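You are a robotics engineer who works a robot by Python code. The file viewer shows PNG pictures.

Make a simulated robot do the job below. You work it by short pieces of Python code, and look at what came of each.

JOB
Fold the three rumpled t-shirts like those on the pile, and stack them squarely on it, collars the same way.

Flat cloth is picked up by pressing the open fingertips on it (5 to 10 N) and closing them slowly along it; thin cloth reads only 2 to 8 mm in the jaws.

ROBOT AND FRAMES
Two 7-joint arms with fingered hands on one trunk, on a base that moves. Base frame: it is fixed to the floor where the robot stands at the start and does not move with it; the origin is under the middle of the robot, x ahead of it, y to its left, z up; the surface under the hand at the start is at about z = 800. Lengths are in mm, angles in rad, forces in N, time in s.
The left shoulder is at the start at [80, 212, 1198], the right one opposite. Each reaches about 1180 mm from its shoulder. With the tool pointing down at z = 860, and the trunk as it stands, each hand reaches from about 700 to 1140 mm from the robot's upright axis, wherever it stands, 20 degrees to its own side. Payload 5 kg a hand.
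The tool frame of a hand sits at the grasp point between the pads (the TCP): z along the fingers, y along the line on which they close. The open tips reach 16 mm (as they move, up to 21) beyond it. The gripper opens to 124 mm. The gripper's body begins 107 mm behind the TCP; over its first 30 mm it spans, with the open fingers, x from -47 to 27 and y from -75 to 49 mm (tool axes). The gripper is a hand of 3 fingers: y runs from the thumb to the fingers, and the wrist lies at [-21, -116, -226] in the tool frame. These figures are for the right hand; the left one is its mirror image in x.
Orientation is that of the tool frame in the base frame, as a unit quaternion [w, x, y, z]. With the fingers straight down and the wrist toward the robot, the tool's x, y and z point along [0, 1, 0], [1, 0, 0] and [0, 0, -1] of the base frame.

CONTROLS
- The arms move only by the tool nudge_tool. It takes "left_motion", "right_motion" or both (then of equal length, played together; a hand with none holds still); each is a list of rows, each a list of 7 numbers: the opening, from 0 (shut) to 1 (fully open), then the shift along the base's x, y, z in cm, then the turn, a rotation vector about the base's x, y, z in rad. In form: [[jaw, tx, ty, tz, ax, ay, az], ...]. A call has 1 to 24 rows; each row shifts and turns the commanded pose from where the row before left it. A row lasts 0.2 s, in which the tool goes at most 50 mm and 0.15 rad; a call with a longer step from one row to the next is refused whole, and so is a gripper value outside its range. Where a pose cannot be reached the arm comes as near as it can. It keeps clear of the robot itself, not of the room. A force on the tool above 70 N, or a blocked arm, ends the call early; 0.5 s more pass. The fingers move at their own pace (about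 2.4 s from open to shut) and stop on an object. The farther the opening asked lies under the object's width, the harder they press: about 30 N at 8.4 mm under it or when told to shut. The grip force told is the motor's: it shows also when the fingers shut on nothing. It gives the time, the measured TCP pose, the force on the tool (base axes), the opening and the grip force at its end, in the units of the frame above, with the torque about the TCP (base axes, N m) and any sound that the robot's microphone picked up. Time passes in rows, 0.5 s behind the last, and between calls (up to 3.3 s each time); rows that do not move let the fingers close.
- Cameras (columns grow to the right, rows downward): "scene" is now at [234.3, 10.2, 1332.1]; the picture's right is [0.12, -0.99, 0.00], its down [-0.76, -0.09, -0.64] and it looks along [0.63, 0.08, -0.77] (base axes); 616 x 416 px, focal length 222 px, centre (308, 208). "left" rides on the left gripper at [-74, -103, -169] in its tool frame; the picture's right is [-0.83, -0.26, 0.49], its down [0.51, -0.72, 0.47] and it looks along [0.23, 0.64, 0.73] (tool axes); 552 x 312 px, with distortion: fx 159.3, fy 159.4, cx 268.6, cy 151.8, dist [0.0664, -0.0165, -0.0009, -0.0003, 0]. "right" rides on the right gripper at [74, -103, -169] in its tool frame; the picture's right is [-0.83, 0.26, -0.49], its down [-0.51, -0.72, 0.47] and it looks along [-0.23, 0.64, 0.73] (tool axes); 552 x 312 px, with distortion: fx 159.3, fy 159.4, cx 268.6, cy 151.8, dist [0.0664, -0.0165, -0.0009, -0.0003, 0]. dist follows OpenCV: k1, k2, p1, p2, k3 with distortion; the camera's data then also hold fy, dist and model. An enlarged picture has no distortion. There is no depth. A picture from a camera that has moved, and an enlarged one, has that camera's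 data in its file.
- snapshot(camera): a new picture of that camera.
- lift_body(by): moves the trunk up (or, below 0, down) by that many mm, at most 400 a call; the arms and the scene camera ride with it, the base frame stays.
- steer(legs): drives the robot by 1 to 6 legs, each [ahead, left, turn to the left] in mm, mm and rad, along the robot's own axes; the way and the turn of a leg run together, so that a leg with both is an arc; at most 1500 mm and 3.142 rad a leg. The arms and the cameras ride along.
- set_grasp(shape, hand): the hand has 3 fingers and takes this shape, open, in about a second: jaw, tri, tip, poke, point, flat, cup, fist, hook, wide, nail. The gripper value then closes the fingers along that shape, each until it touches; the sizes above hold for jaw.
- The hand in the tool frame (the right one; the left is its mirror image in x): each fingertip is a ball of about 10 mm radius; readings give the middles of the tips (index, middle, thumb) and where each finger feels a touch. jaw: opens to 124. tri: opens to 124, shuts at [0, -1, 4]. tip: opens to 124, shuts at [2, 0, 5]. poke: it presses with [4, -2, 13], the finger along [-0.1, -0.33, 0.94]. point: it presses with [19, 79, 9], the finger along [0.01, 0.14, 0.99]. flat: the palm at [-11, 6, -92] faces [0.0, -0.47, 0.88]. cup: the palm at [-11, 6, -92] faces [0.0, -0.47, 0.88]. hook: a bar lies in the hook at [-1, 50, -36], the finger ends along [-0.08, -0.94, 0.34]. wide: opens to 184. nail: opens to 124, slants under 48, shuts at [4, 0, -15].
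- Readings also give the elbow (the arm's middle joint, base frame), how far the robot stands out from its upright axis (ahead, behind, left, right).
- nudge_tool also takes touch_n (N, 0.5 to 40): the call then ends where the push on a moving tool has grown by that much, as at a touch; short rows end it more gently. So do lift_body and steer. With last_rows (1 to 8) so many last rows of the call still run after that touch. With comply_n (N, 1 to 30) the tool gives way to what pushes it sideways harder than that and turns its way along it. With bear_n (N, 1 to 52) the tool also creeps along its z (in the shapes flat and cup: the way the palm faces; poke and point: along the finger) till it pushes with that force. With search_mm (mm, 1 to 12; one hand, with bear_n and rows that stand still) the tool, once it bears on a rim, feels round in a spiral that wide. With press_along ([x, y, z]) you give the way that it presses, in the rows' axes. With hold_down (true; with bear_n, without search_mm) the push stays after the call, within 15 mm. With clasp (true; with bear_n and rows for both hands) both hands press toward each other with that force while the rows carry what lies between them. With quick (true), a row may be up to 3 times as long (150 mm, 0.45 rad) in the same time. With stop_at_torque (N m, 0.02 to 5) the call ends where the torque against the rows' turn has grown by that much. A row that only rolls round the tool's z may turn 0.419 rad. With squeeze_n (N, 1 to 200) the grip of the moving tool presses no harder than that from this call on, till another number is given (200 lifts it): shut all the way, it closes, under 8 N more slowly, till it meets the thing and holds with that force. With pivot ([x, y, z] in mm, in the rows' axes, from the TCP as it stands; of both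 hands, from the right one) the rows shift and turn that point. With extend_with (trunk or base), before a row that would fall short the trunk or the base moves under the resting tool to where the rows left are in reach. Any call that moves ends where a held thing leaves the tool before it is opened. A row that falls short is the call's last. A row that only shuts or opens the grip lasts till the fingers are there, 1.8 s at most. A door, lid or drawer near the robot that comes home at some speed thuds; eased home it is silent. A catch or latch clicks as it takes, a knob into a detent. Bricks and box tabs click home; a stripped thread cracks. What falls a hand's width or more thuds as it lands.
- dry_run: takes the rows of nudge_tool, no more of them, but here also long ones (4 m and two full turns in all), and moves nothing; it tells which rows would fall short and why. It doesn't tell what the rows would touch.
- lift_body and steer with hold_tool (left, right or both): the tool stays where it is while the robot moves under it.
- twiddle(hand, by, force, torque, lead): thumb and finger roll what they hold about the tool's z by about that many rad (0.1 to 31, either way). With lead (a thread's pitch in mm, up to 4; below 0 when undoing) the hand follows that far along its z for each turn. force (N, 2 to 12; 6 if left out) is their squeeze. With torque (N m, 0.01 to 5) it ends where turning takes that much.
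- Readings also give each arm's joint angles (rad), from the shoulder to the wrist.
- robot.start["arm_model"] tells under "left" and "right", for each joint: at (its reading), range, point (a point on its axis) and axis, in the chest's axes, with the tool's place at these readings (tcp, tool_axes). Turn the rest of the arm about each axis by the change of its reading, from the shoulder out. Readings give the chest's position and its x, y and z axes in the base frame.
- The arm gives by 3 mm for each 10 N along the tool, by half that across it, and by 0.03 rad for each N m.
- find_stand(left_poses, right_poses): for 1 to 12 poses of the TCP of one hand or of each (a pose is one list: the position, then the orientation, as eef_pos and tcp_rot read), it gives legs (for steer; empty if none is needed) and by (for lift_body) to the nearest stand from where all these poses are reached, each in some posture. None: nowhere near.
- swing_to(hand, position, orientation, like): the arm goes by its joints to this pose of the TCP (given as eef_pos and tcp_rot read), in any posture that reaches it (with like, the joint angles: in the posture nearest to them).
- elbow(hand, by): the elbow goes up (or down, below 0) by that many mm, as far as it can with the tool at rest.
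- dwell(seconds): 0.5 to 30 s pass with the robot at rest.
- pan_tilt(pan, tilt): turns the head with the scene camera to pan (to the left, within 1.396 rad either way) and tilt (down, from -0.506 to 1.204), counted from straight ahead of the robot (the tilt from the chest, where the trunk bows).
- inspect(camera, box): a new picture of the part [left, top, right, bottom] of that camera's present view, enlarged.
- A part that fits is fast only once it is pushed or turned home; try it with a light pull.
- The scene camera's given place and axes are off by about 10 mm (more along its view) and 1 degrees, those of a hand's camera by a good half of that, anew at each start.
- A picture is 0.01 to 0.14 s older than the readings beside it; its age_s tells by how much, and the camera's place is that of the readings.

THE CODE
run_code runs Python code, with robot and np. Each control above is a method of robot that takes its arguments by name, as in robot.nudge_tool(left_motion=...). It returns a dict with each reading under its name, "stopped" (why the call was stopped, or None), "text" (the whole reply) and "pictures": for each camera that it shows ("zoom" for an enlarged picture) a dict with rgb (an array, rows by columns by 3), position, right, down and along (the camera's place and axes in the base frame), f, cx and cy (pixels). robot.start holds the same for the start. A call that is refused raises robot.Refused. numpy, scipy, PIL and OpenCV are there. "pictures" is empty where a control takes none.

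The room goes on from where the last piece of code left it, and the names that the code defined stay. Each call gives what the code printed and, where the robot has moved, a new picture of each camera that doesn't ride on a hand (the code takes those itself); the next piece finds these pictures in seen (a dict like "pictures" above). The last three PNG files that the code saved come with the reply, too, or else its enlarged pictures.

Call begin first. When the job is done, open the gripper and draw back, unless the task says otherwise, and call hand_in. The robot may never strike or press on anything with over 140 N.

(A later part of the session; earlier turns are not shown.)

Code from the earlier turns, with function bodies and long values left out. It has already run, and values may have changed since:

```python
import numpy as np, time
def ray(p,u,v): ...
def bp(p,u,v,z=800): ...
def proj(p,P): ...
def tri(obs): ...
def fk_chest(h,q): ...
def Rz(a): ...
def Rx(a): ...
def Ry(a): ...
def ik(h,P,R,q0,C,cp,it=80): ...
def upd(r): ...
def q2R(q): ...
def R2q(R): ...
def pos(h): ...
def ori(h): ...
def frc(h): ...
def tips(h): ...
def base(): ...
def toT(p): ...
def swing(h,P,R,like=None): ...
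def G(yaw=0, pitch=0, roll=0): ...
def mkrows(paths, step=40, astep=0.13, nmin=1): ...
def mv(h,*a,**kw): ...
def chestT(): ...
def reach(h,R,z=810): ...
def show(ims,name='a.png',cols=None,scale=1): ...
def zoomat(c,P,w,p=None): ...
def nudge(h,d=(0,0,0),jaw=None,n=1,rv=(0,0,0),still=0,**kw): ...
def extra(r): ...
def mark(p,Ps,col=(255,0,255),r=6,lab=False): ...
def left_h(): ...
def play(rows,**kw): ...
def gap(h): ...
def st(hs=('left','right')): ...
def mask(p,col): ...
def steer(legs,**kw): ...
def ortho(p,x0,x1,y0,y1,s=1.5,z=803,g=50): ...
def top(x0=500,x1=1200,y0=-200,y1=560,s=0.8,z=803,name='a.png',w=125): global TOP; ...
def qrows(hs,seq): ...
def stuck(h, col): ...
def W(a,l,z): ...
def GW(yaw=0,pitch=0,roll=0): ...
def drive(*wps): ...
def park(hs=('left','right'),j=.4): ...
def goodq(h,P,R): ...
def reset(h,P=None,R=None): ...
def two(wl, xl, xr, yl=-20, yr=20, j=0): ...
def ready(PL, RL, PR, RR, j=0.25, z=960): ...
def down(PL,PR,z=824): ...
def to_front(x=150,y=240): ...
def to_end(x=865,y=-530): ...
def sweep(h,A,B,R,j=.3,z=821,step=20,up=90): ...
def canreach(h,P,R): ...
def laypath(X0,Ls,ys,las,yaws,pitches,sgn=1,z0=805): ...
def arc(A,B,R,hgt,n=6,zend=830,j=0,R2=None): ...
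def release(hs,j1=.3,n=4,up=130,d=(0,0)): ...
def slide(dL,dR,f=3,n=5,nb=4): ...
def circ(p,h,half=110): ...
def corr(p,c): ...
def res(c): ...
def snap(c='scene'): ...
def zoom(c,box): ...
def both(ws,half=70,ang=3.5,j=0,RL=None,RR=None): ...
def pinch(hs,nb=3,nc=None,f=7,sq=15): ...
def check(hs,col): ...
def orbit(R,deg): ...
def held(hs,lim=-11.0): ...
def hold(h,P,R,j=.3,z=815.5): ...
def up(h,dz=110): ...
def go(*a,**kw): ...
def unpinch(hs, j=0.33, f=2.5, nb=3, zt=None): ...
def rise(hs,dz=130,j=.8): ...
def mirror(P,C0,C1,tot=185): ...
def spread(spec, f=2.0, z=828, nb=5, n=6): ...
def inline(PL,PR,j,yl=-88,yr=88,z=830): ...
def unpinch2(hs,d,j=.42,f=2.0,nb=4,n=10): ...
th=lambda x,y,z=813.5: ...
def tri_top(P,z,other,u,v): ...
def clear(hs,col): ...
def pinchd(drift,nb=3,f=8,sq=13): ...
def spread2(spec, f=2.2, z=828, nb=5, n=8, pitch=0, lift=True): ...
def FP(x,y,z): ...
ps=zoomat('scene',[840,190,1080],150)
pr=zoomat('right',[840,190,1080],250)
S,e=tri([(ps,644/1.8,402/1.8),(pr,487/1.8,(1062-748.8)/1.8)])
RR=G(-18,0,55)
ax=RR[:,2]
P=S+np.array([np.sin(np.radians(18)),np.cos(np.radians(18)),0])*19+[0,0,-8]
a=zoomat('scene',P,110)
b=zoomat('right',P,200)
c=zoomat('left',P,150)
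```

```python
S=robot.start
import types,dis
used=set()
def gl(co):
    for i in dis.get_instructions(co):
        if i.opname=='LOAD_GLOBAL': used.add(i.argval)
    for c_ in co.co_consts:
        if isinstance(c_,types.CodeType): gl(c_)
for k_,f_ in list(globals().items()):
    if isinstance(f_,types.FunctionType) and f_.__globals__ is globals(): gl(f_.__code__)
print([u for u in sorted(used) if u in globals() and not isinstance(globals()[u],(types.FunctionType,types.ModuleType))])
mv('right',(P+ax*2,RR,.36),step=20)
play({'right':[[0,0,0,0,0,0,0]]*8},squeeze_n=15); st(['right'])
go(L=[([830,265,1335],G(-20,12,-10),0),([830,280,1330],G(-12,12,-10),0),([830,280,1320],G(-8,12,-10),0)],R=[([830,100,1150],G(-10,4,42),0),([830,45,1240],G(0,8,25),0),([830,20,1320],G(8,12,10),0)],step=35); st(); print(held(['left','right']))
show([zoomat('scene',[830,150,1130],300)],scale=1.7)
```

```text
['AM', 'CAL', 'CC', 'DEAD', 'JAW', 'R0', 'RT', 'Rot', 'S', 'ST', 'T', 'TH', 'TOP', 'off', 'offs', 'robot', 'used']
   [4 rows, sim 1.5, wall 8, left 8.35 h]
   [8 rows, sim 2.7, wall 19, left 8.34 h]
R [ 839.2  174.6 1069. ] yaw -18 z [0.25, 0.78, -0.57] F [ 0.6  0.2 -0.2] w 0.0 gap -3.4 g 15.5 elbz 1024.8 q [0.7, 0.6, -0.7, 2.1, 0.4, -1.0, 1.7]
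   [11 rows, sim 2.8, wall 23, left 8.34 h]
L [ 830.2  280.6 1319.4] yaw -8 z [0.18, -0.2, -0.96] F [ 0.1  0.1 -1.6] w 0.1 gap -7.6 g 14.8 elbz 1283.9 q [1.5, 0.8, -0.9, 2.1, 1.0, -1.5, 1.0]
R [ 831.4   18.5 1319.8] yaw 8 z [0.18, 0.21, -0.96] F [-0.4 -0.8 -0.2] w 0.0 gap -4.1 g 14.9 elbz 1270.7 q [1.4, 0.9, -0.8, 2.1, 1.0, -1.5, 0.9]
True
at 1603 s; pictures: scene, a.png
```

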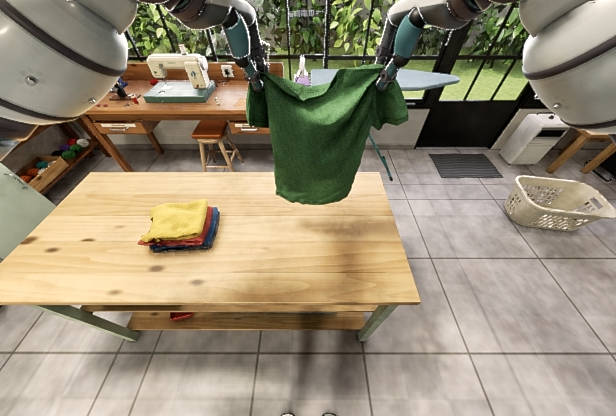

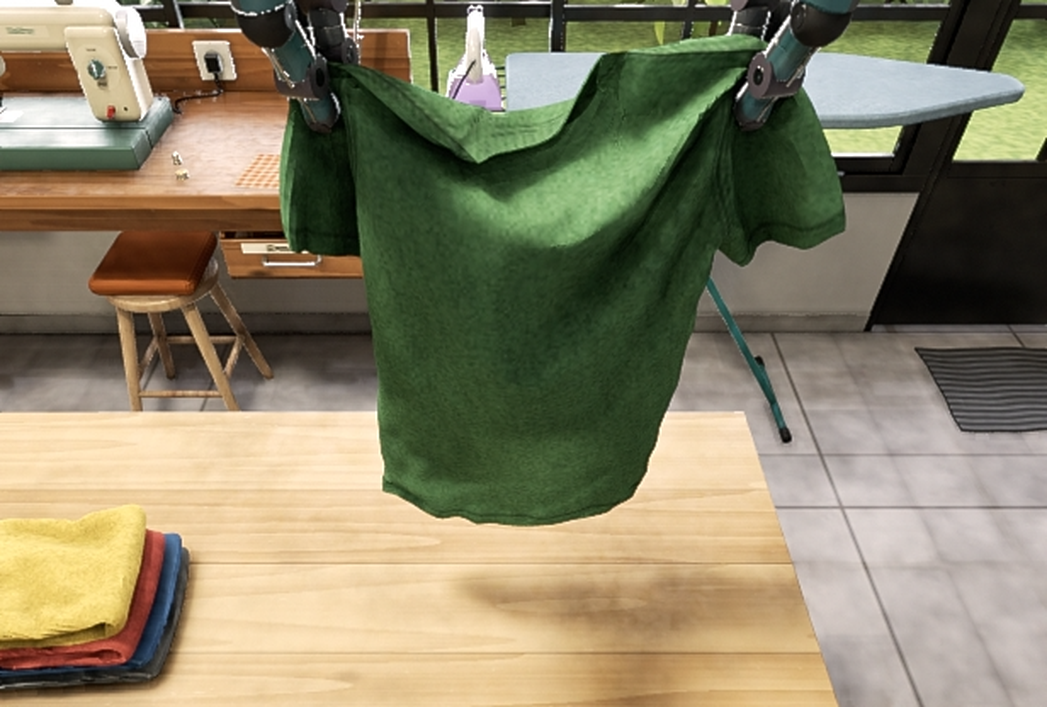

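```python
b=base()
go(L=[(W(673,140,1320),GW(-8,12,-8),0)],R=[(W(673,-140,1320),GW(8,12,8),0)],step=15); st()
drive((67,-40,0))
r=orbit(673,90); print(r['stopped'],base()); print(held(['left','right']))
drive((812,-530,90)); st(); print(held(['left','right']))
```

```text
[3 rows, sim 3.1, wall 16, left 8.32 h]
L [ 828.6  312.2 1319.8] yaw -8 z [0.18, -0.17, -0.97] F [-0.9  0.1  0.2] w 0.1 gap -7.6 g 15.2 elbz 1285.2 q [1.5, 0.8, -0.8, 2.1, 1.0, -1.5, 0.9]
R [ 828.3   33.4 1320.6] yaw 8 z [0.19, 0.16, -0.97] F [-0.2  0.8  0.1] w 0.0 gap -4.1 g 15.3 elbz 1276.3 q [1.4, 0.8, -0.8, 2.1, 1.0, -1.5, 0.9]
   [steer sim 3.1 wall 19] [ 68.9 -43.6   0.1]
   > cut short: leg 1
   [steer sim 9.4 wall 56] [ 738.6 -717.2   90.1]
None [ 738.6 -717.2   90.1]
True
   [steer sim 2.2 wall 14] [ 817.5 -529.7   89.9]
L [ 681.4  145.3 1320.3] yaw 82 z [0.17, 0.18, -0.97] F [0.4 0.6 0.2] w 0.1 gap -7.6 g 14.6 elbz 1289.3 q [1.5, 0.8, -0.8, 2.1, 1.0, -1.5, 0.9]
R [ 958.4  144.2 1319.3] yaw 97 z [-0.16, 0.19, -0.97] F [-0.2  0.9  0.1] w 0.0 gap -5.5 g 14.9 elbz 1271.6 q [1.4, 0.8, -0.8, 2.1, 1.0, -1.5, 0.9]
True
at 1621 s; pictures: scene
```

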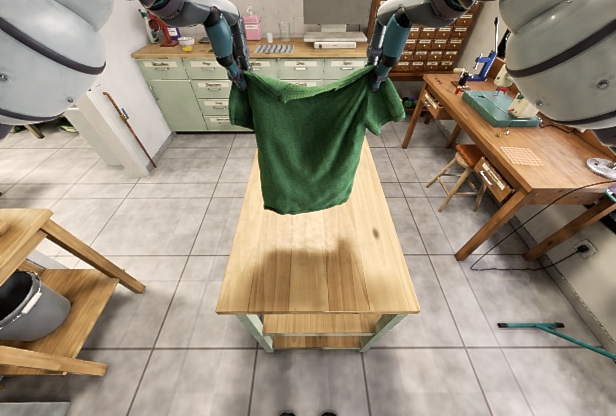

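```python
a=zoomat('scene',[820,145,1230],230); b=zoomat('right',[800,145,1300],330); c=zoomat('left',[840,145,1300],330)
show([a,b,c],cols=2,scale=1.3)
```

```text
at 1624 s; pictures: a.png
```

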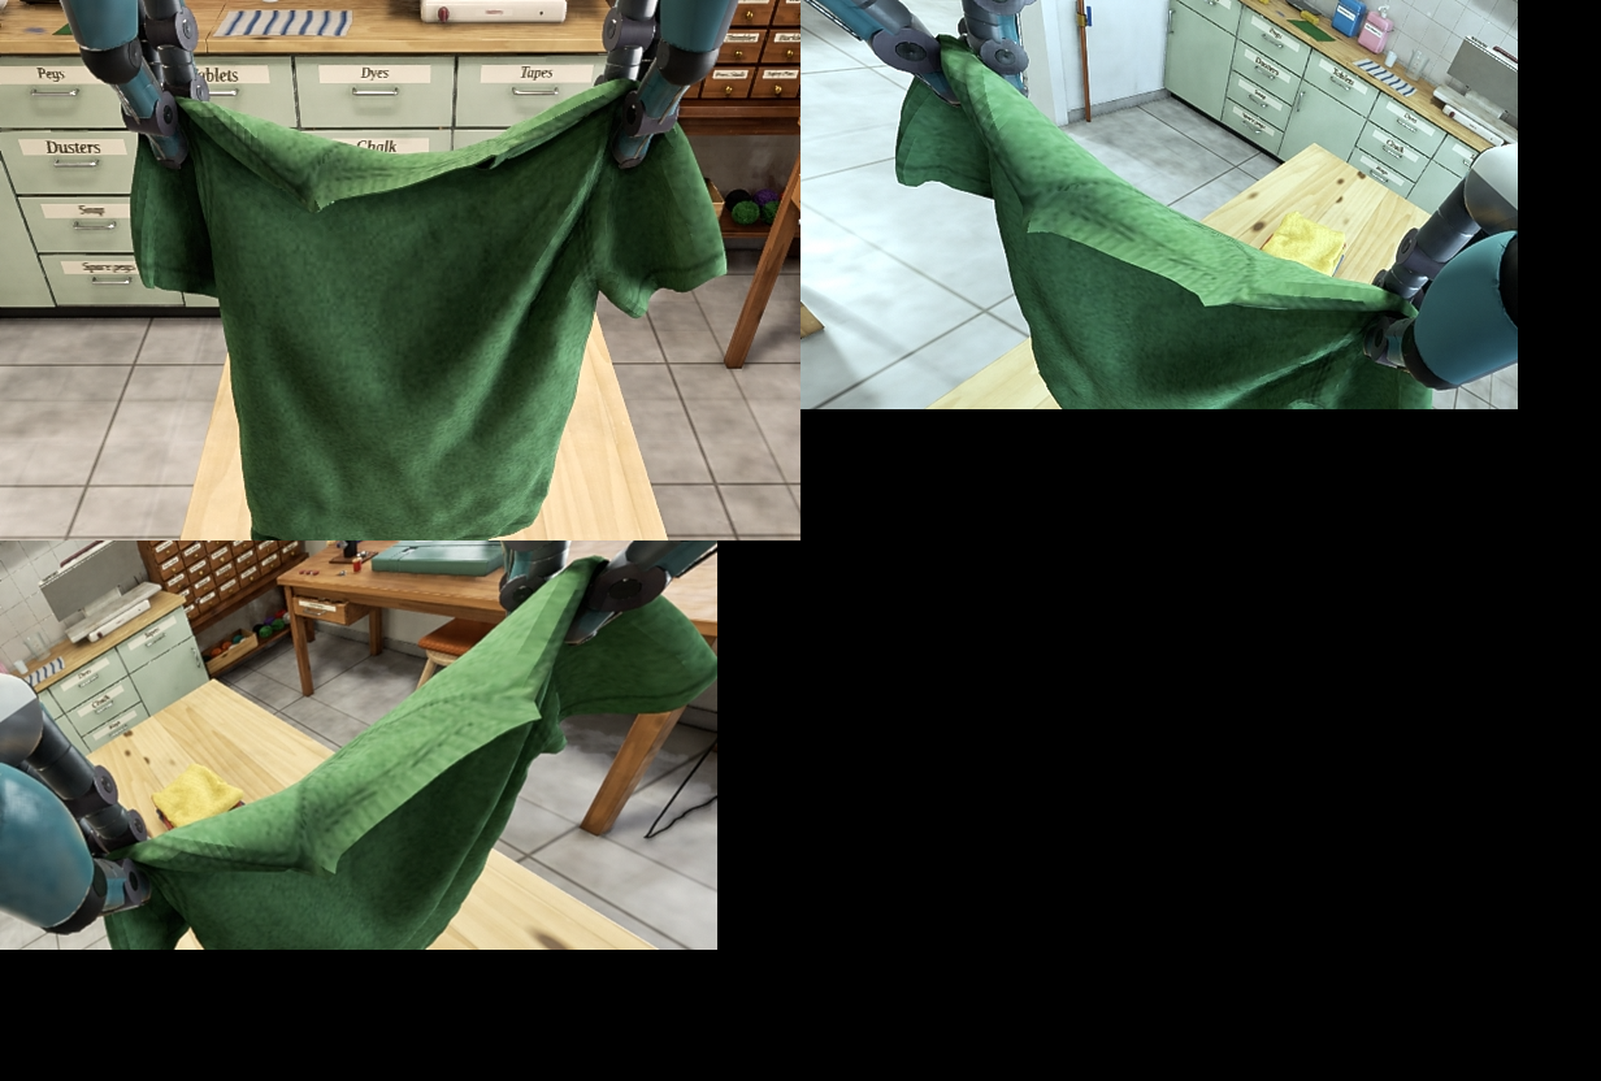

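```python
go(L=[([668,145,1320],GW(12,-8,-8),0)],R=[([955,145,1320],GW(-4,-8,8),0)],step=8,astep=.08); st()
play(qrows(['left','right'],[(0,0,-60),(0,0,0),(0,0,60),(0,0,0),(0,0,-60),(0,0,0),(0,0,60),(0,0,0)]),quick=True); st(); print(held(['left','right']))
a=zoomat('scene',[812,145,1200],260); b=zoomat('right',[800,145,1300],330); c=zoomat('left',[840,145,1300],330)
show([a,b,c],cols=2,scale=1.3)
```

```text
[7 rows, sim 5.6, wall 20, left 8.27 h]
L [ 666.6  145.5 1320.1] yaw 102 z [0.16, -0.11, -0.98] F [-0.2  0.3 -0.1] w 0.1 gap -8.7 g 14.5 elbz 1336.6 q [1.7, 0.8, -1.0, 1.9, 1.2, -1.8, 1.2]
R [ 953.4  142.1 1320.5] yaw 86 z [-0.15, -0.12, -0.98] F [-0.8  0.1 -0.4] w 0.0 gap -5.2 g 15.2 elbz 1318.7 q [1.6, 0.7, -0.9, 1.9, 1.2, -1.8, 1.1]
   [8 rows, sim 2.2, wall 25, left 8.27 h]
L [ 666.3  144.8 1321.1] yaw 102 z [0.16, -0.11, -0.98] F [ 0.5  0.1 -1.1] w 0.1 gap -8.7 g 15.3 elbz 1343.0 q [1.7, 0.8, -1.0, 1.9, 1.2, -1.8, 1.2]
R [ 953.5  141.8 1320.2] yaw 86 z [-0.15, -0.12, -0.98] F [ 0.  -0.5 -1.3] w 0.0 gap -5.2 g 15.3 elbz 1315.9 q [1.6, 0.7, -0.9, 1.9, 1.2, -1.8, 1.1]
True
at 1628 s; pictures: scene, a.png
```

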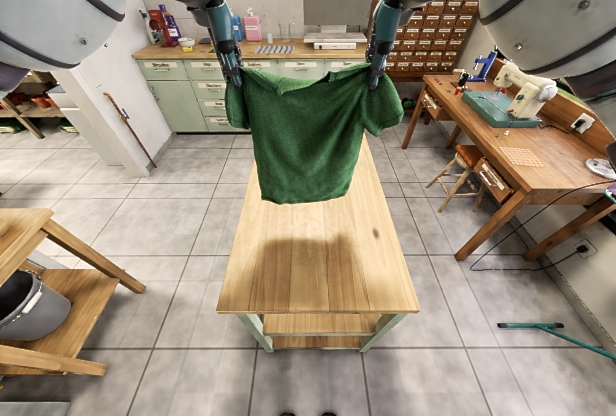

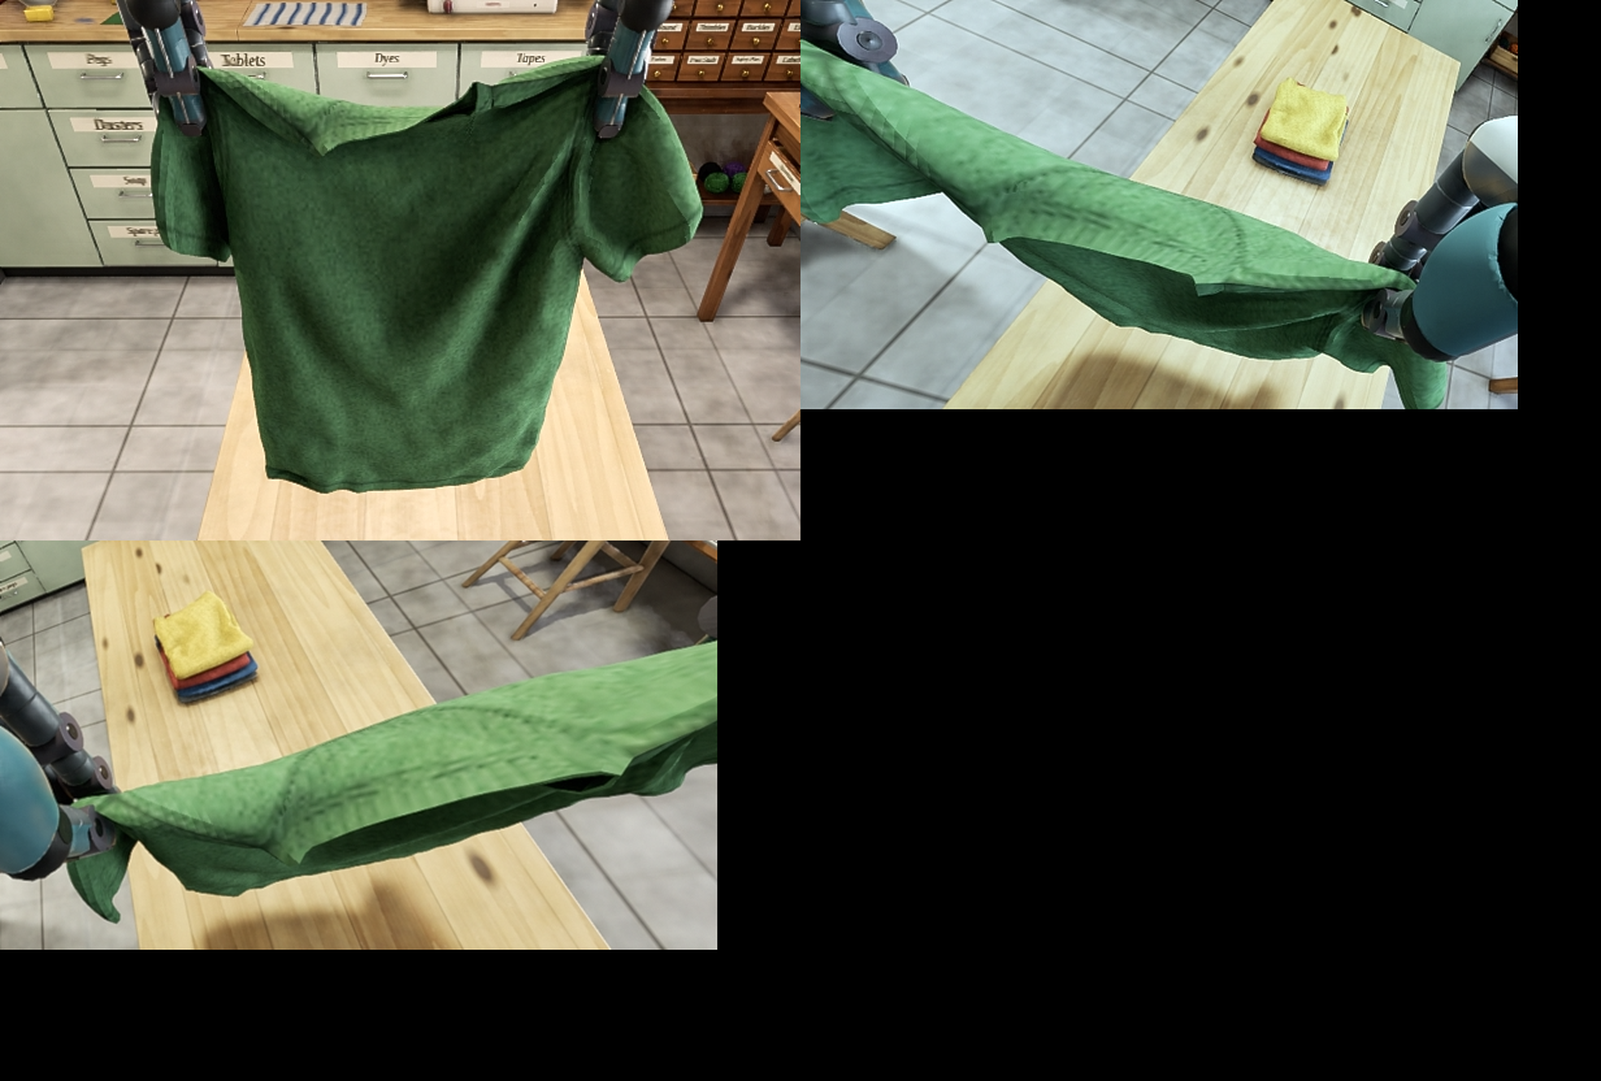

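```python
def tw(ws,xl=668,xr=953):
    return dict(L=[([xl,w[0],w[1]],GW(10,w[2],-8),0) for w in ws],R=[([xr,w[0],w[1]],GW(-4,w[2],8),0) for w in ws])
for w in [(435,1250,10),(60,840,15)]:
    k=tw([w]); print(canreach('left',*k['L'][0][:2]),canreach('right',*k['R'][0][:2]))
go(step=35,**tw([(300,1300,0),(435,1250,10)])); st()
upd(robot.dwell(seconds=1))
go(step=35,**tw([(420,1200,10),(385,1140,8),(300,1040,5),(180,935,0),(90,885,0)])); st(); print(held(['left','right']))
a=zoomat('scene',[812,220,830],260); b=zoomat('right',[800,90,860],330); c=zoomat('left',[840,90,860],330)
show([a,b,c],cols=2,scale=1.3)
```

```text
(np.True_, [1.5, 0.4, -0.8, 1.3, 0.6, -1.4, 0.7], 1246) (np.True_, [1.5, 0.4, -0.8, 1.2, 0.6, -1.3, 0.6], 1246)
(np.True_, [0.4, 0.7, -0.8, 2.1, -0.1, -1.2, 1.3], 1008) (np.True_, [0.4, 0.8, -0.8, 2.1, -0.1, -1.1, 1.2], 1010)
   [10 rows, sim 5.1, wall 50, left 8.24 h]
L [ 666.2  435.  1247.5] yaw 100 z [0.11, 0.19, -0.97] F [-0.  -1.   0.1] w 0.1 gap -6.5 g 15.3 elbz 1315.5 q [1.6, 0.5, -1.1, 1.2, 0.8, -1.2, 0.9]
R [ 952.3  436.2 1249.2] yaw 86 z [-0.13, 0.18, -0.98] F [ 0.4  0.4 -0.1] w 0.0 gap -5.2 g 15.2 elbz 1299.3 q [1.6, 0.5, -1.0, 1.2, 0.8, -1.2, 0.8]
   [16 rows, sim 3.7, wall 40, left 8.23 h]
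L [670.4  89.7 887.8] yaw 100 z [0.14, 0.03, -0.99] F [ 0.1  0.1 -0.2] w 0.1 gap -6.5 g 14.7 elbz 1151.0 q [1.0, 0.9, -1.3, 2.1, 0.4, -1.2, 1.5]
R [955.1  89.8 887.4] yaw 86 z [-0.13, 0.02, -0.99] F [-0.5  0.2 -0.4] w 0.0 gap -5.2 g 14.6 elbz 1121.7 q [0.9, 0.9, -1.2, 2.0, 0.4, -1.2, 1.3]
True
at 1638 s; pictures: scene, a.png
```

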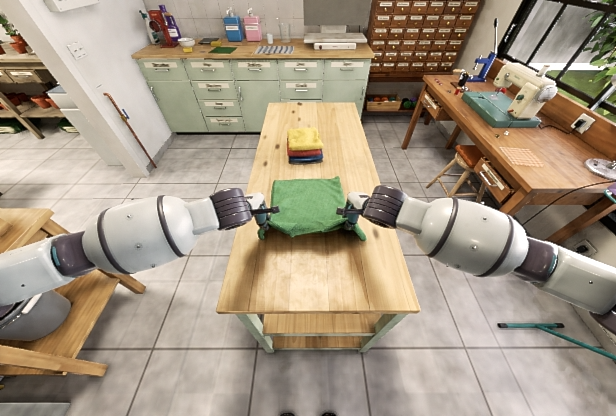

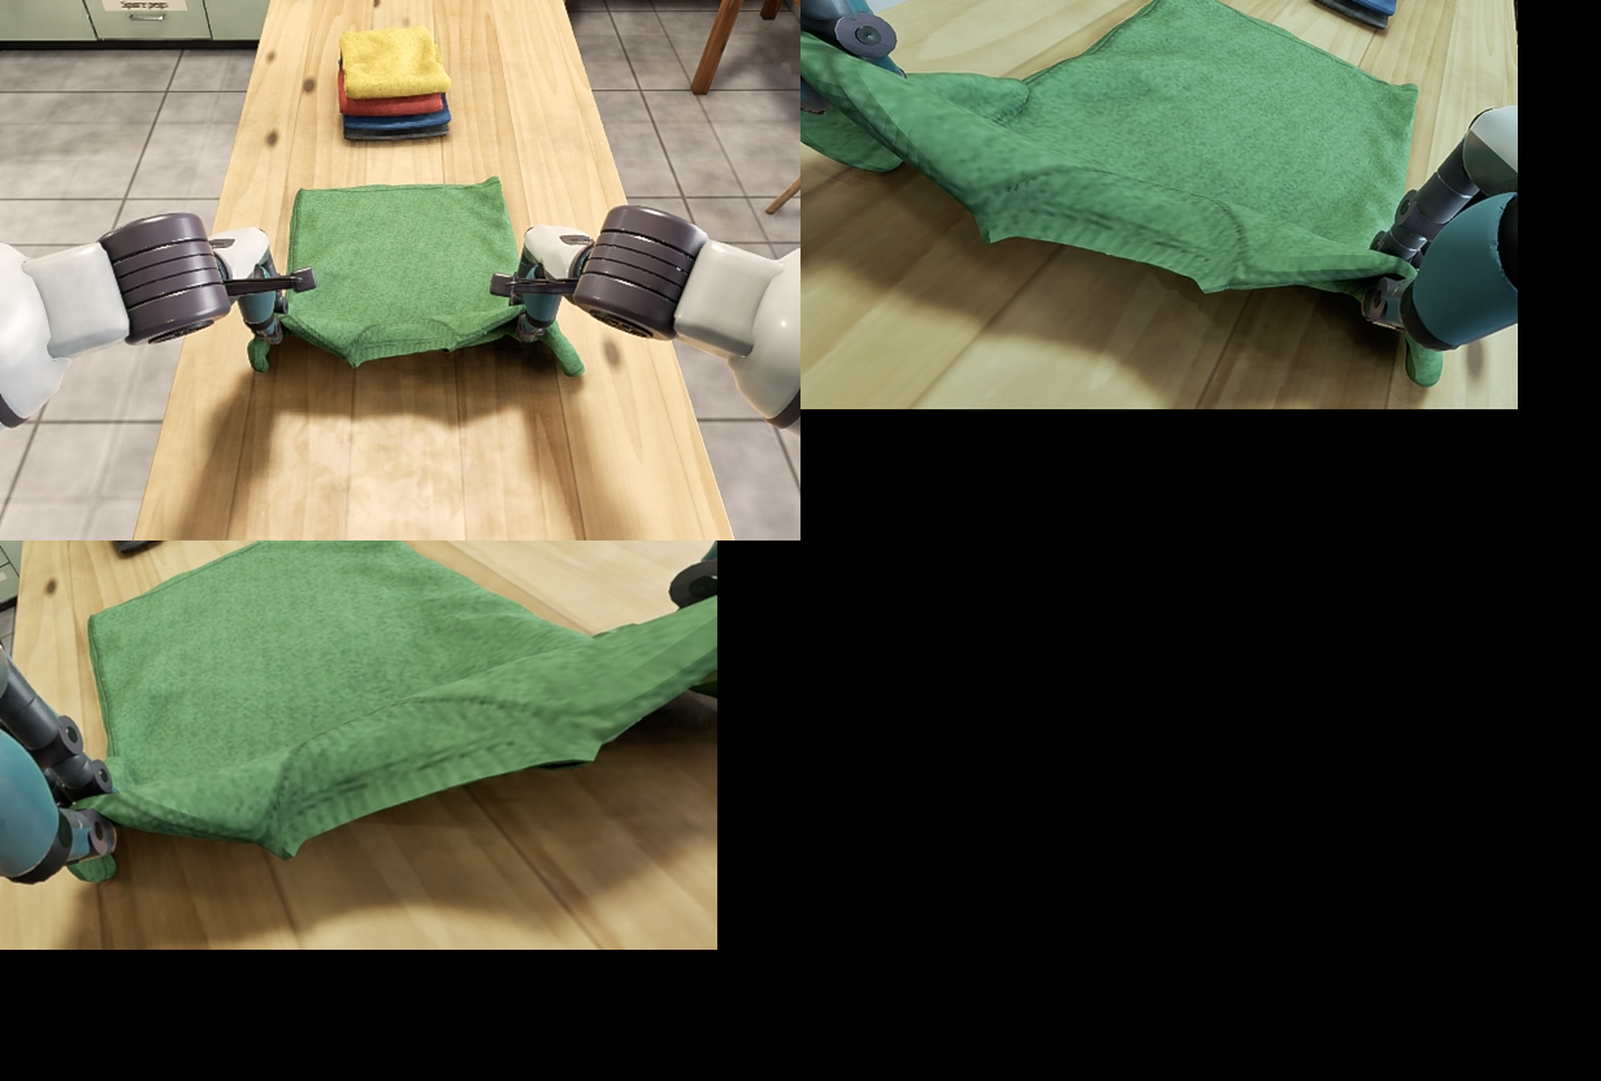

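```python
def tw2(ws):
    return dict(L=[([w[3],w[0],w[1]],GW(10,w[2],w[5]),0) for w in ws],R=[([w[4],w[0],w[1]],GW(-4,w[2],-w[6]),0) for w in ws])
k=tw2([(60,850,10,685,958,20,12)]); print(canreach('left',*k['L'][0][:2]),canreach('right',*k['R'][0][:2]))
go(step=20,**tw2([(88,895,5,664,950,20,12),(65,865,10,680,958,20,12)])); st()
a=zoomat('scene',[812,120,830],230); b=zoomat('right',pos('right'),330); c=zoomat('left',pos('left'),330)
show([a,b,c],cols=2,scale=1.3)
```

```text
(np.True_, [0.8, 0.6, -1.2, 2.0, -0.1, -1.8, 1.1], 1021) (np.True_, [0.7, 0.7, -1.0, 2.1, -0.1, -1.5, 1.1], 1023)
   [7 rows, sim 5.8, wall 97, left 8.20 h]
L [676.9  65.8 865. ] yaw 100 z [-0.38, 0.09, -0.92] F [-0.6  0.5 -1. ] w 0.1 gap -8.0 g 15.5 elbz 1118.9 q [1.1, 0.7, -1.5, 2.0, 0.1, -1.8, 1.4]
R [957.8  65.  863.8] yaw 86 z [0.22, 0.15, -0.96] F [-0.2  0.3  0.6] w 0.0 gap -5.2 g 15.7 elbz 1102.1 q [1.0, 0.8, -1.3, 2.1, 0.1, -1.5, 1.3]
at 1644 s; pictures: scene, a.png
```

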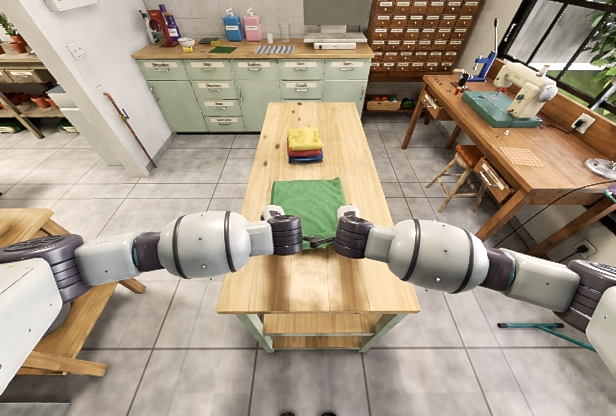

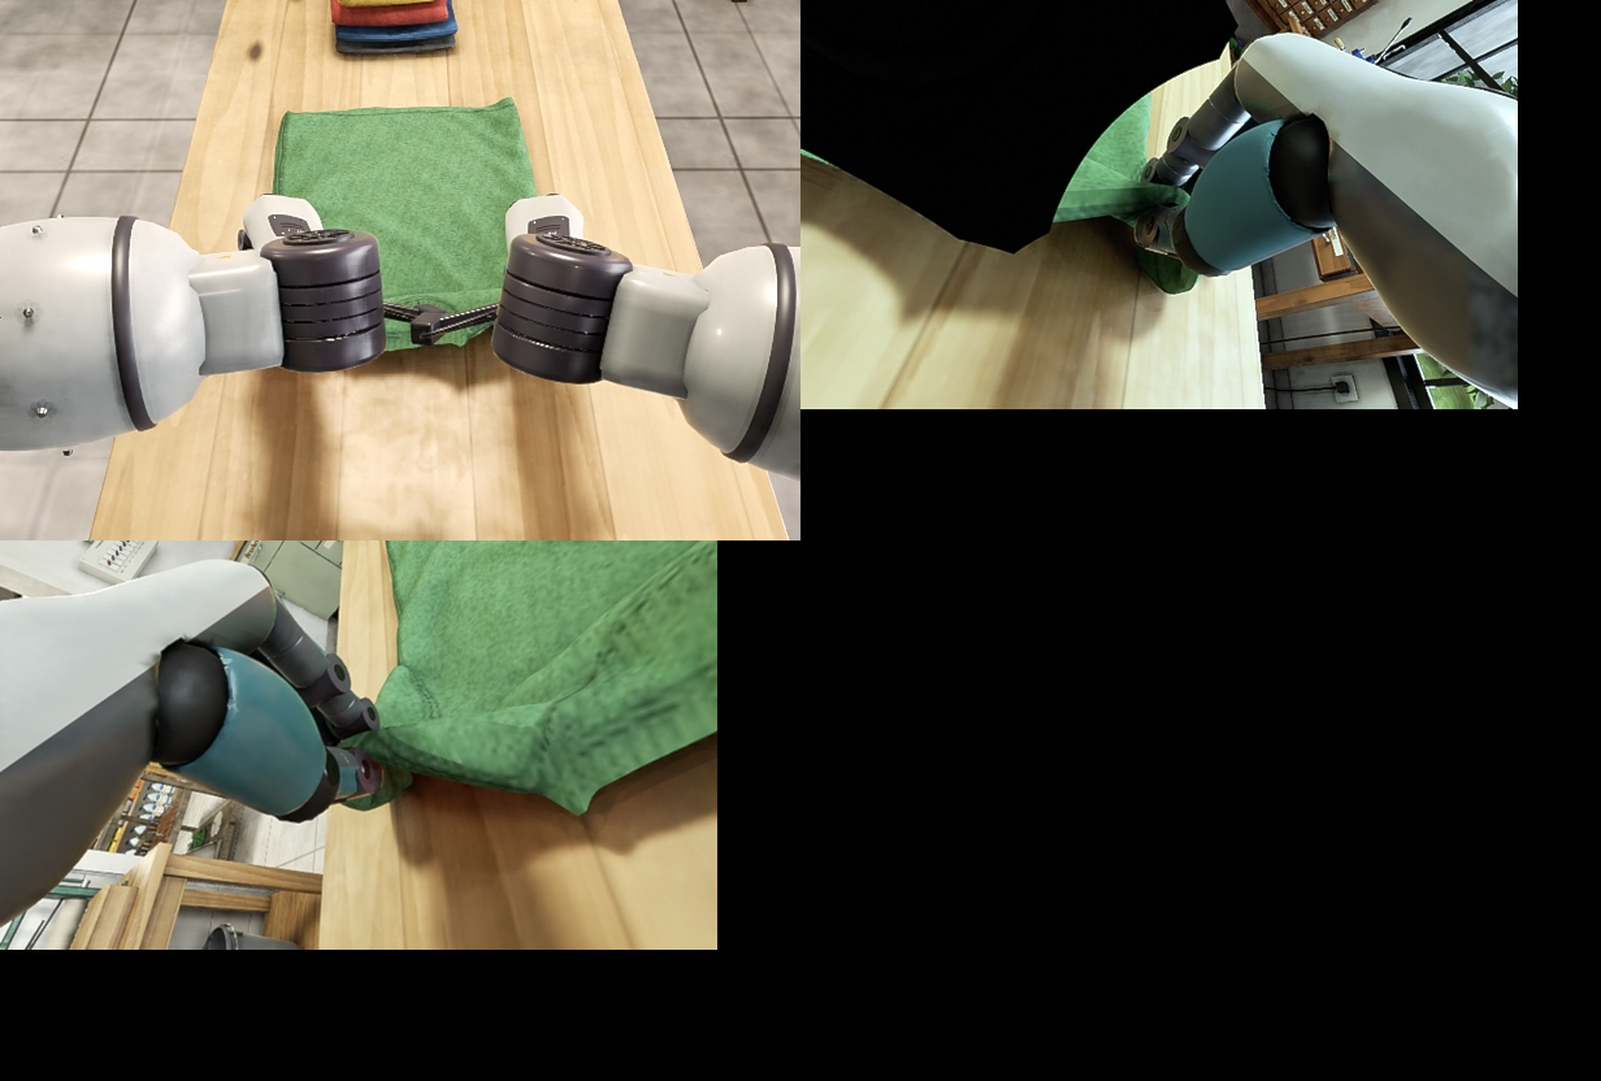

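```python
go(step=20,**tw2([(62,862,12,674,958,-2,-4),(55,842,20,676,960,-4,-6)])); st()
a=zoomat('scene',[812,120,830],230); b=zoomat('right',pos('right'),330); c=zoomat('left',pos('left'),330)
show([a,b,c],cols=2,scale=1.3)
```

```text
[6 rows, sim 2.0, wall 52, left 8.17 h]
L [678.1  53.4 841.9] yaw 100 z [0.02, 0.35, -0.94] F [ 0.7 -0.7  0.2] w 0.1 gap -8.0 g 15.1 elbz 1109.4 q [0.9, 0.9, -1.5, 2.1, -0.2, -1.3, 1.7]
R [961.1  55.4 843.1] yaw 86 z [-0.08, 0.35, -0.93] F [-0.3 -0.1 -0.7] w 0.0 gap -5.2 g 14.6 elbz 1098.3 q [0.8, 0.9, -1.3, 2.1, -0.2, -1.1, 1.6]
at 1646 s; pictures: scene, a.png
```

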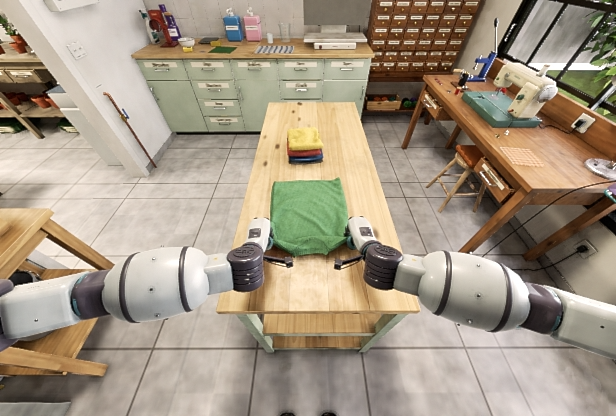

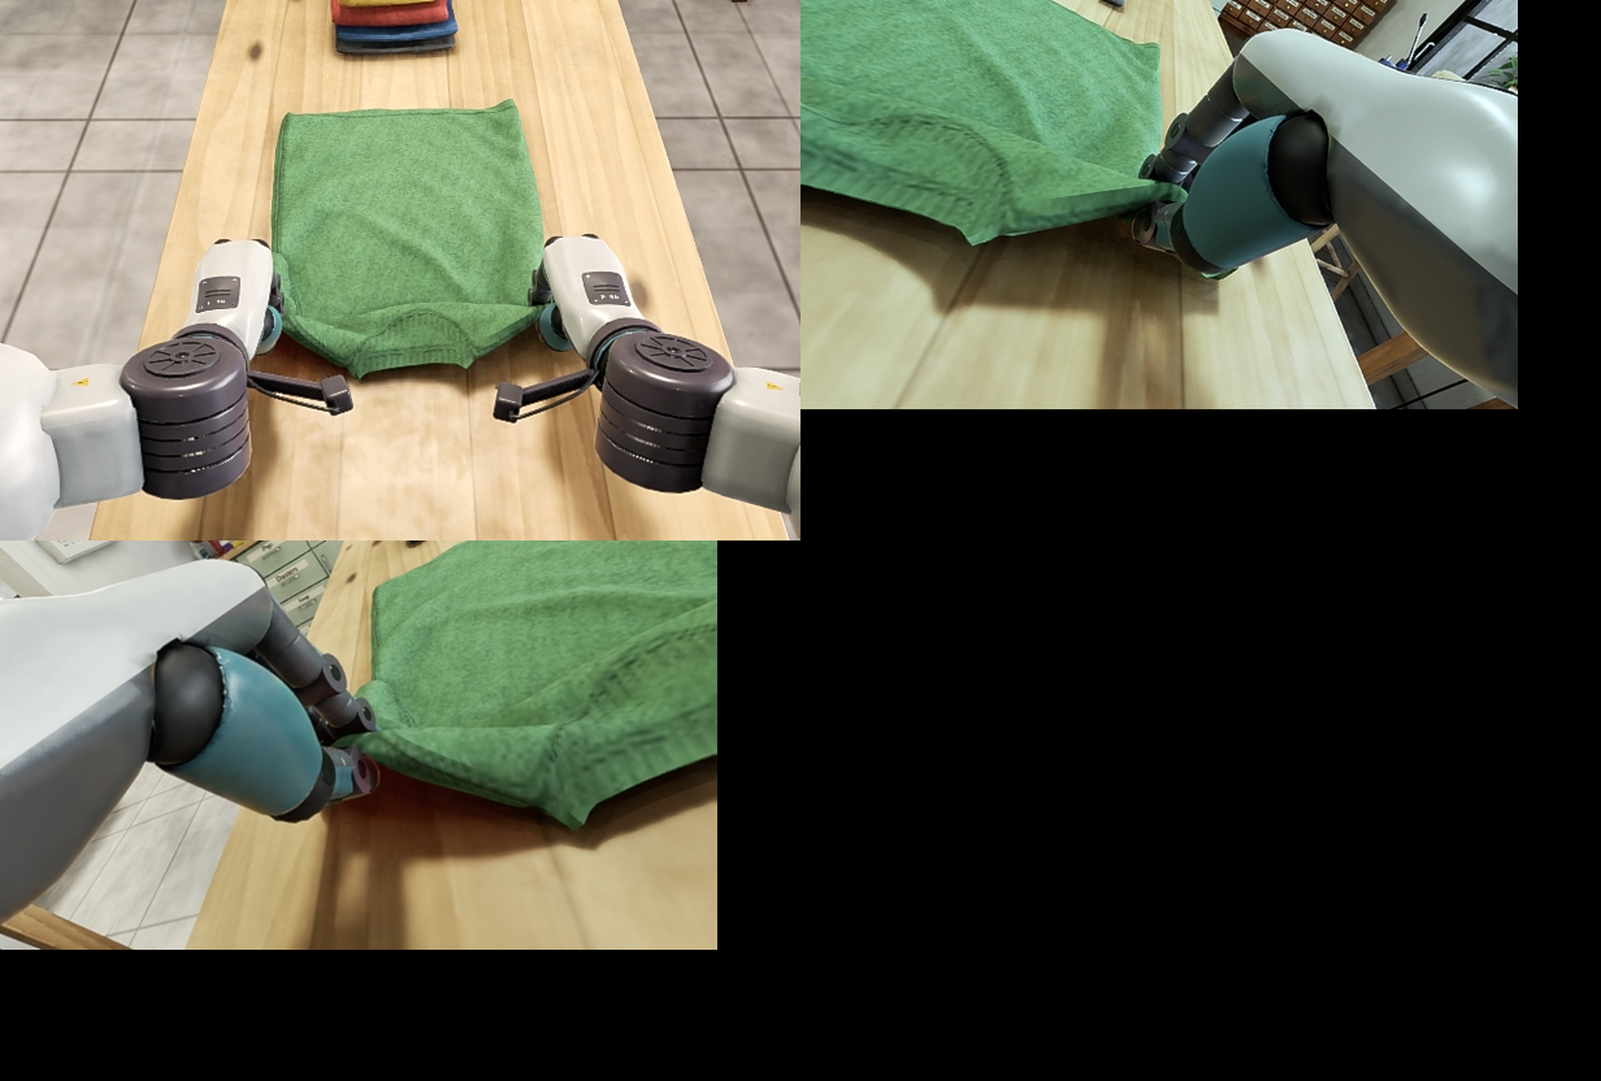

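```python
kw={}
for h,k in(('left','L'),('right','R')):
    P=pos(h); kw[k]=[(P+[0,-5,0],None,.12),(P+[0,-10,0],None,.24),(P+[0,-16,1],None,.36),(P+[0,-24,3],None,.48),(P+[0,-34,8],None,.55),(P+[0,-45,35],None,.6),(P+[0,-50,80],None,.7),(P+[0,-40,160],None,.8)]
go(step=48,**kw); print(check(['left','right'],'green'))
print(clear(['left','right'],'green'))
top(540,1100,-60,500,0.6,806)
```

```text
[9 rows, sim 2.9, wall 69, left 8.15 h]
right cloth at tips 519
False
   [7 rows, sim 2.4, wall 4, left 8.14 h]
True
top: X=1100-0.60*row, Y=500-0.60*col
at 1651 s; pictures: scene, a.png
```

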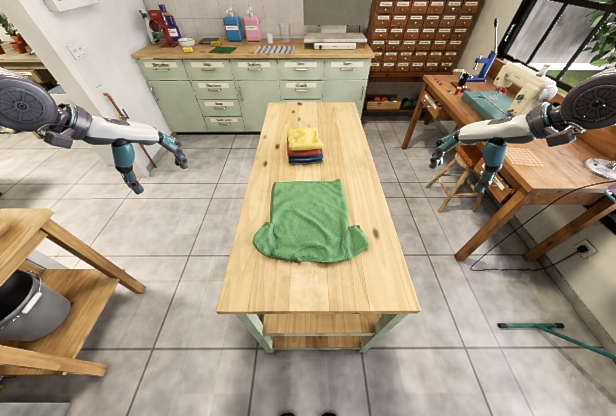

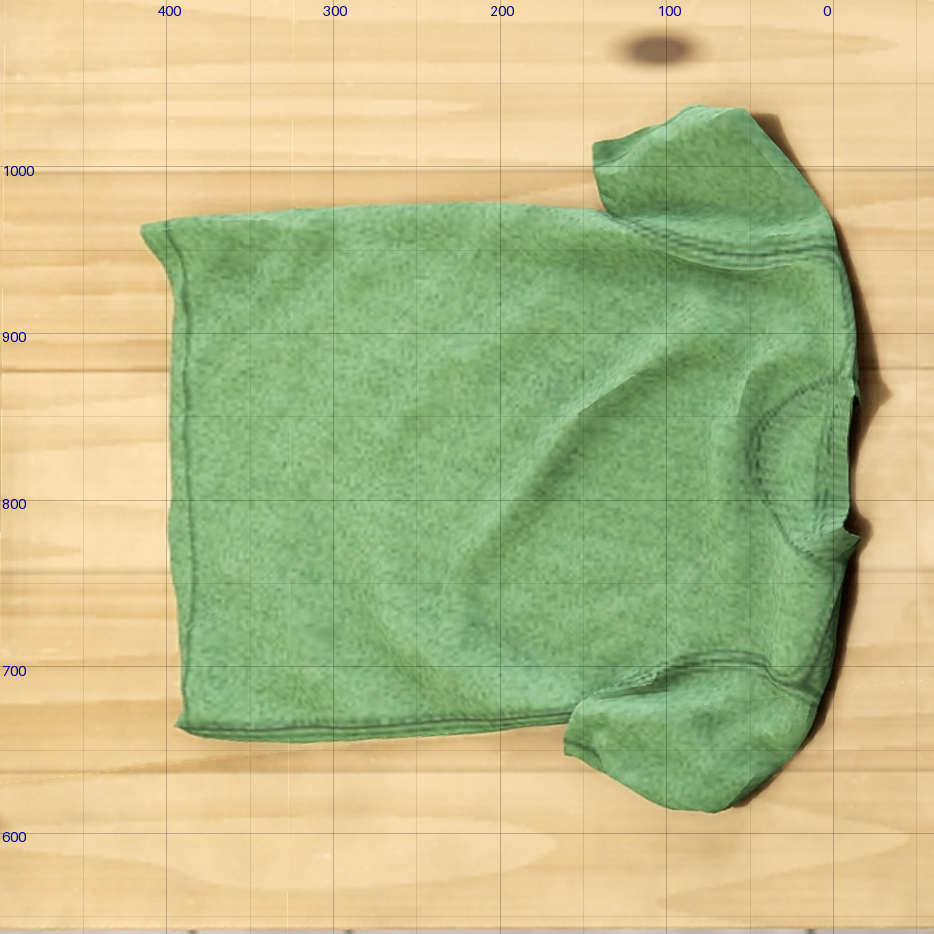

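```python
park(); to_front(190,230); 
go(L=[(W(600,380,1120),GW(-35),.8)],R=[(W(600,-380,1120),GW(35),.8)],step=48)
top(580,1080,-60,460,0.5,806)
```

```text
[3 rows, sim 1.8, wall 3, left 8.13 h]
   [steer sim 1.8 wall 2] [ 864.3 -616.5   90. ]
   [steer sim 10.4 wall 14] [ 169.8 -617.4    0.1]
   [steer sim 7.7 wall 9] [187.6 229.4  -0.1]
   [3 rows, sim 1.9, wall 3, left 8.12 h]
top: X=1080-0.50*row, Y=460-0.50*col
at 1675 s; pictures: scene, a.png
```

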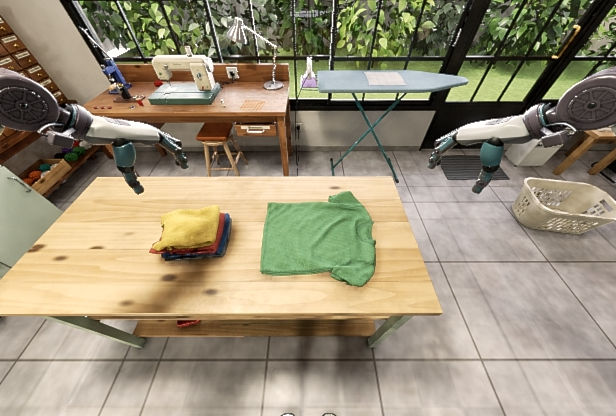

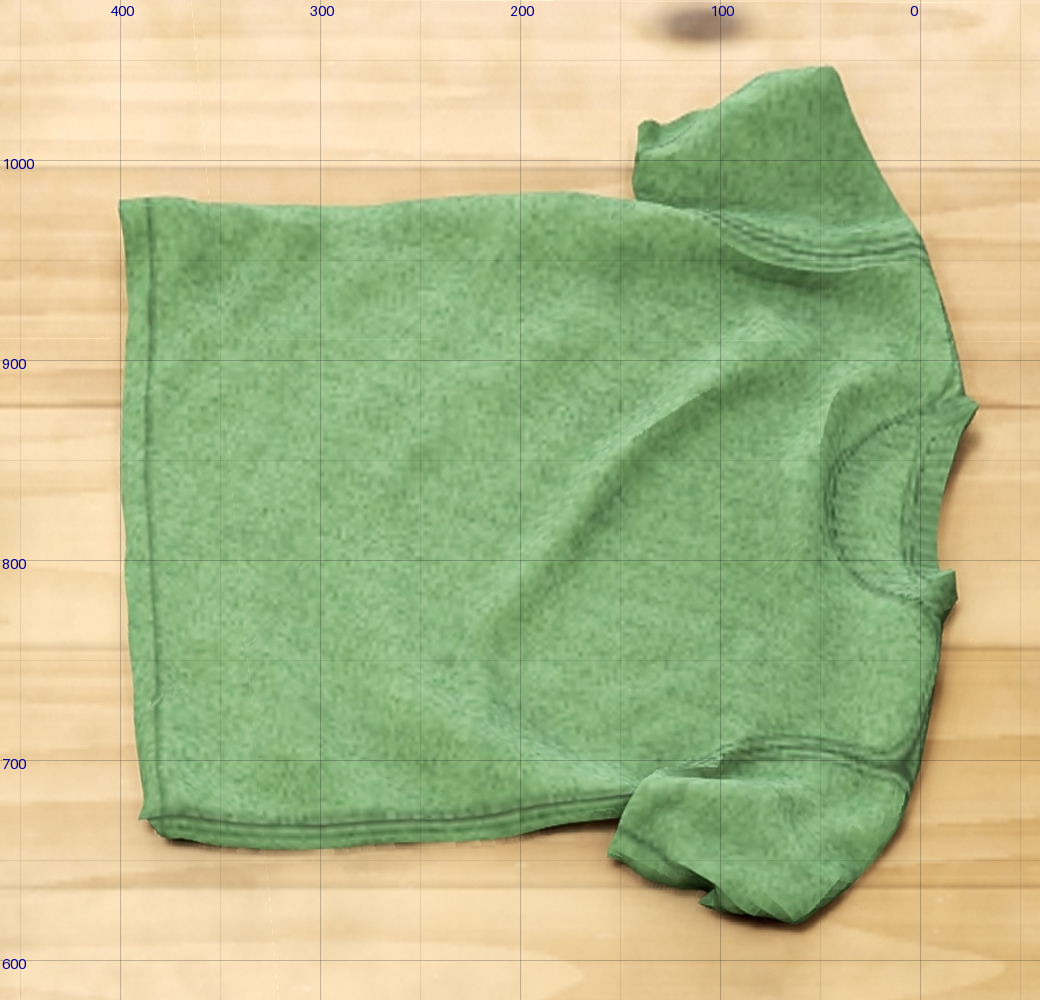

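```python
RL=G(-5,2); RR=G(15,2); PL=(983,373); PR=(1037,88)
ready(PL,RL,PR,RR,j=.26); down(PL,PR,z=826); st()
pinchd({'left':(-14,1),'right':(-14,-3)},nb=4,f=8,sq=13)
go(L=(pos('left')+[-10,0,35],None,0),R=(pos('right')+[-10,0,50],None,0),step=15); st(); print(held(['left','right']))
show([zoomat('scene',[950,230,830],200),zoomat('left',pos('left'),260),zoomat('right',pos('right'),260)],cols=2,scale=1.2)
```

```text
[8 rows, sim 2.8, wall 4, left 8.11 h]
   [4 rows, sim 2.0, wall 3, left 8.11 h]
   [2 rows, sim 1.6, wall 15, left 8.10 h]
L [982.4 372.4 824.9] yaw -6 z [0.03, -0.0, -1.0] F [0.  0.  0.6] w 32.3 gap 32.4 g 0.0 elbz 1043.6 q [0.9, 0.5, -0.9, 1.5, 0.4, -1.1, 0.7]
R [1038.    87.5  827.3] yaw 15 z [0.04, 0.01, -1.0] F [ 0.1  0.1 -0.2] w 31.7 gap 31.6 g 0.0 elbz 1135.5 q [1.2, 0.6, -1.3, 1.3, 0.8, -0.8, 0.6]
   [14 rows, sim 3.1, wall 77, left 8.08 h]
L [967.9 372.6 816.5] yaw -6 z [0.03, -0.0, -1.0] F [-0.9 -0.8  6.9] w 0.1 gap -13.0 g 12.7 elbz 1039.3 q [0.9, 0.5, -0.9, 1.5, 0.4, -1.1, 0.7]
R [1024.    84.9  818.2] yaw 15 z [0.04, 0.01, -1.0] F [-2.2 -0.7  7.9] w 0.0 gap -10.9 g 13.0 elbz 1129.7 q [1.2, 0.6, -1.3, 1.3, 0.7, -0.8, 0.6]
   [4 rows, sim 2.0, wall 79, left 8.06 h]
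L [959.6 372.5 849.1] yaw -6 z [0.03, -0.0, -1.0] F [-1.2 -0.3 -0.2] w 0.1 gap -10.9 g 13.2 elbz 1045.7 q [0.9, 0.6, -0.8, 1.6, 0.4, -1.1, 0.7]
R [1012.1   84.5  862.9] yaw 15 z [0.04, 0.01, -1.0] F [-0.2 -0.8 -0.6] w 0.0 gap -10.9 g 13.2 elbz 1143.4 q [1.2, 0.6, -1.2, 1.4, 0.7, -0.9, 0.6]
True
at 1689 s; pictures: scene, a.png
```

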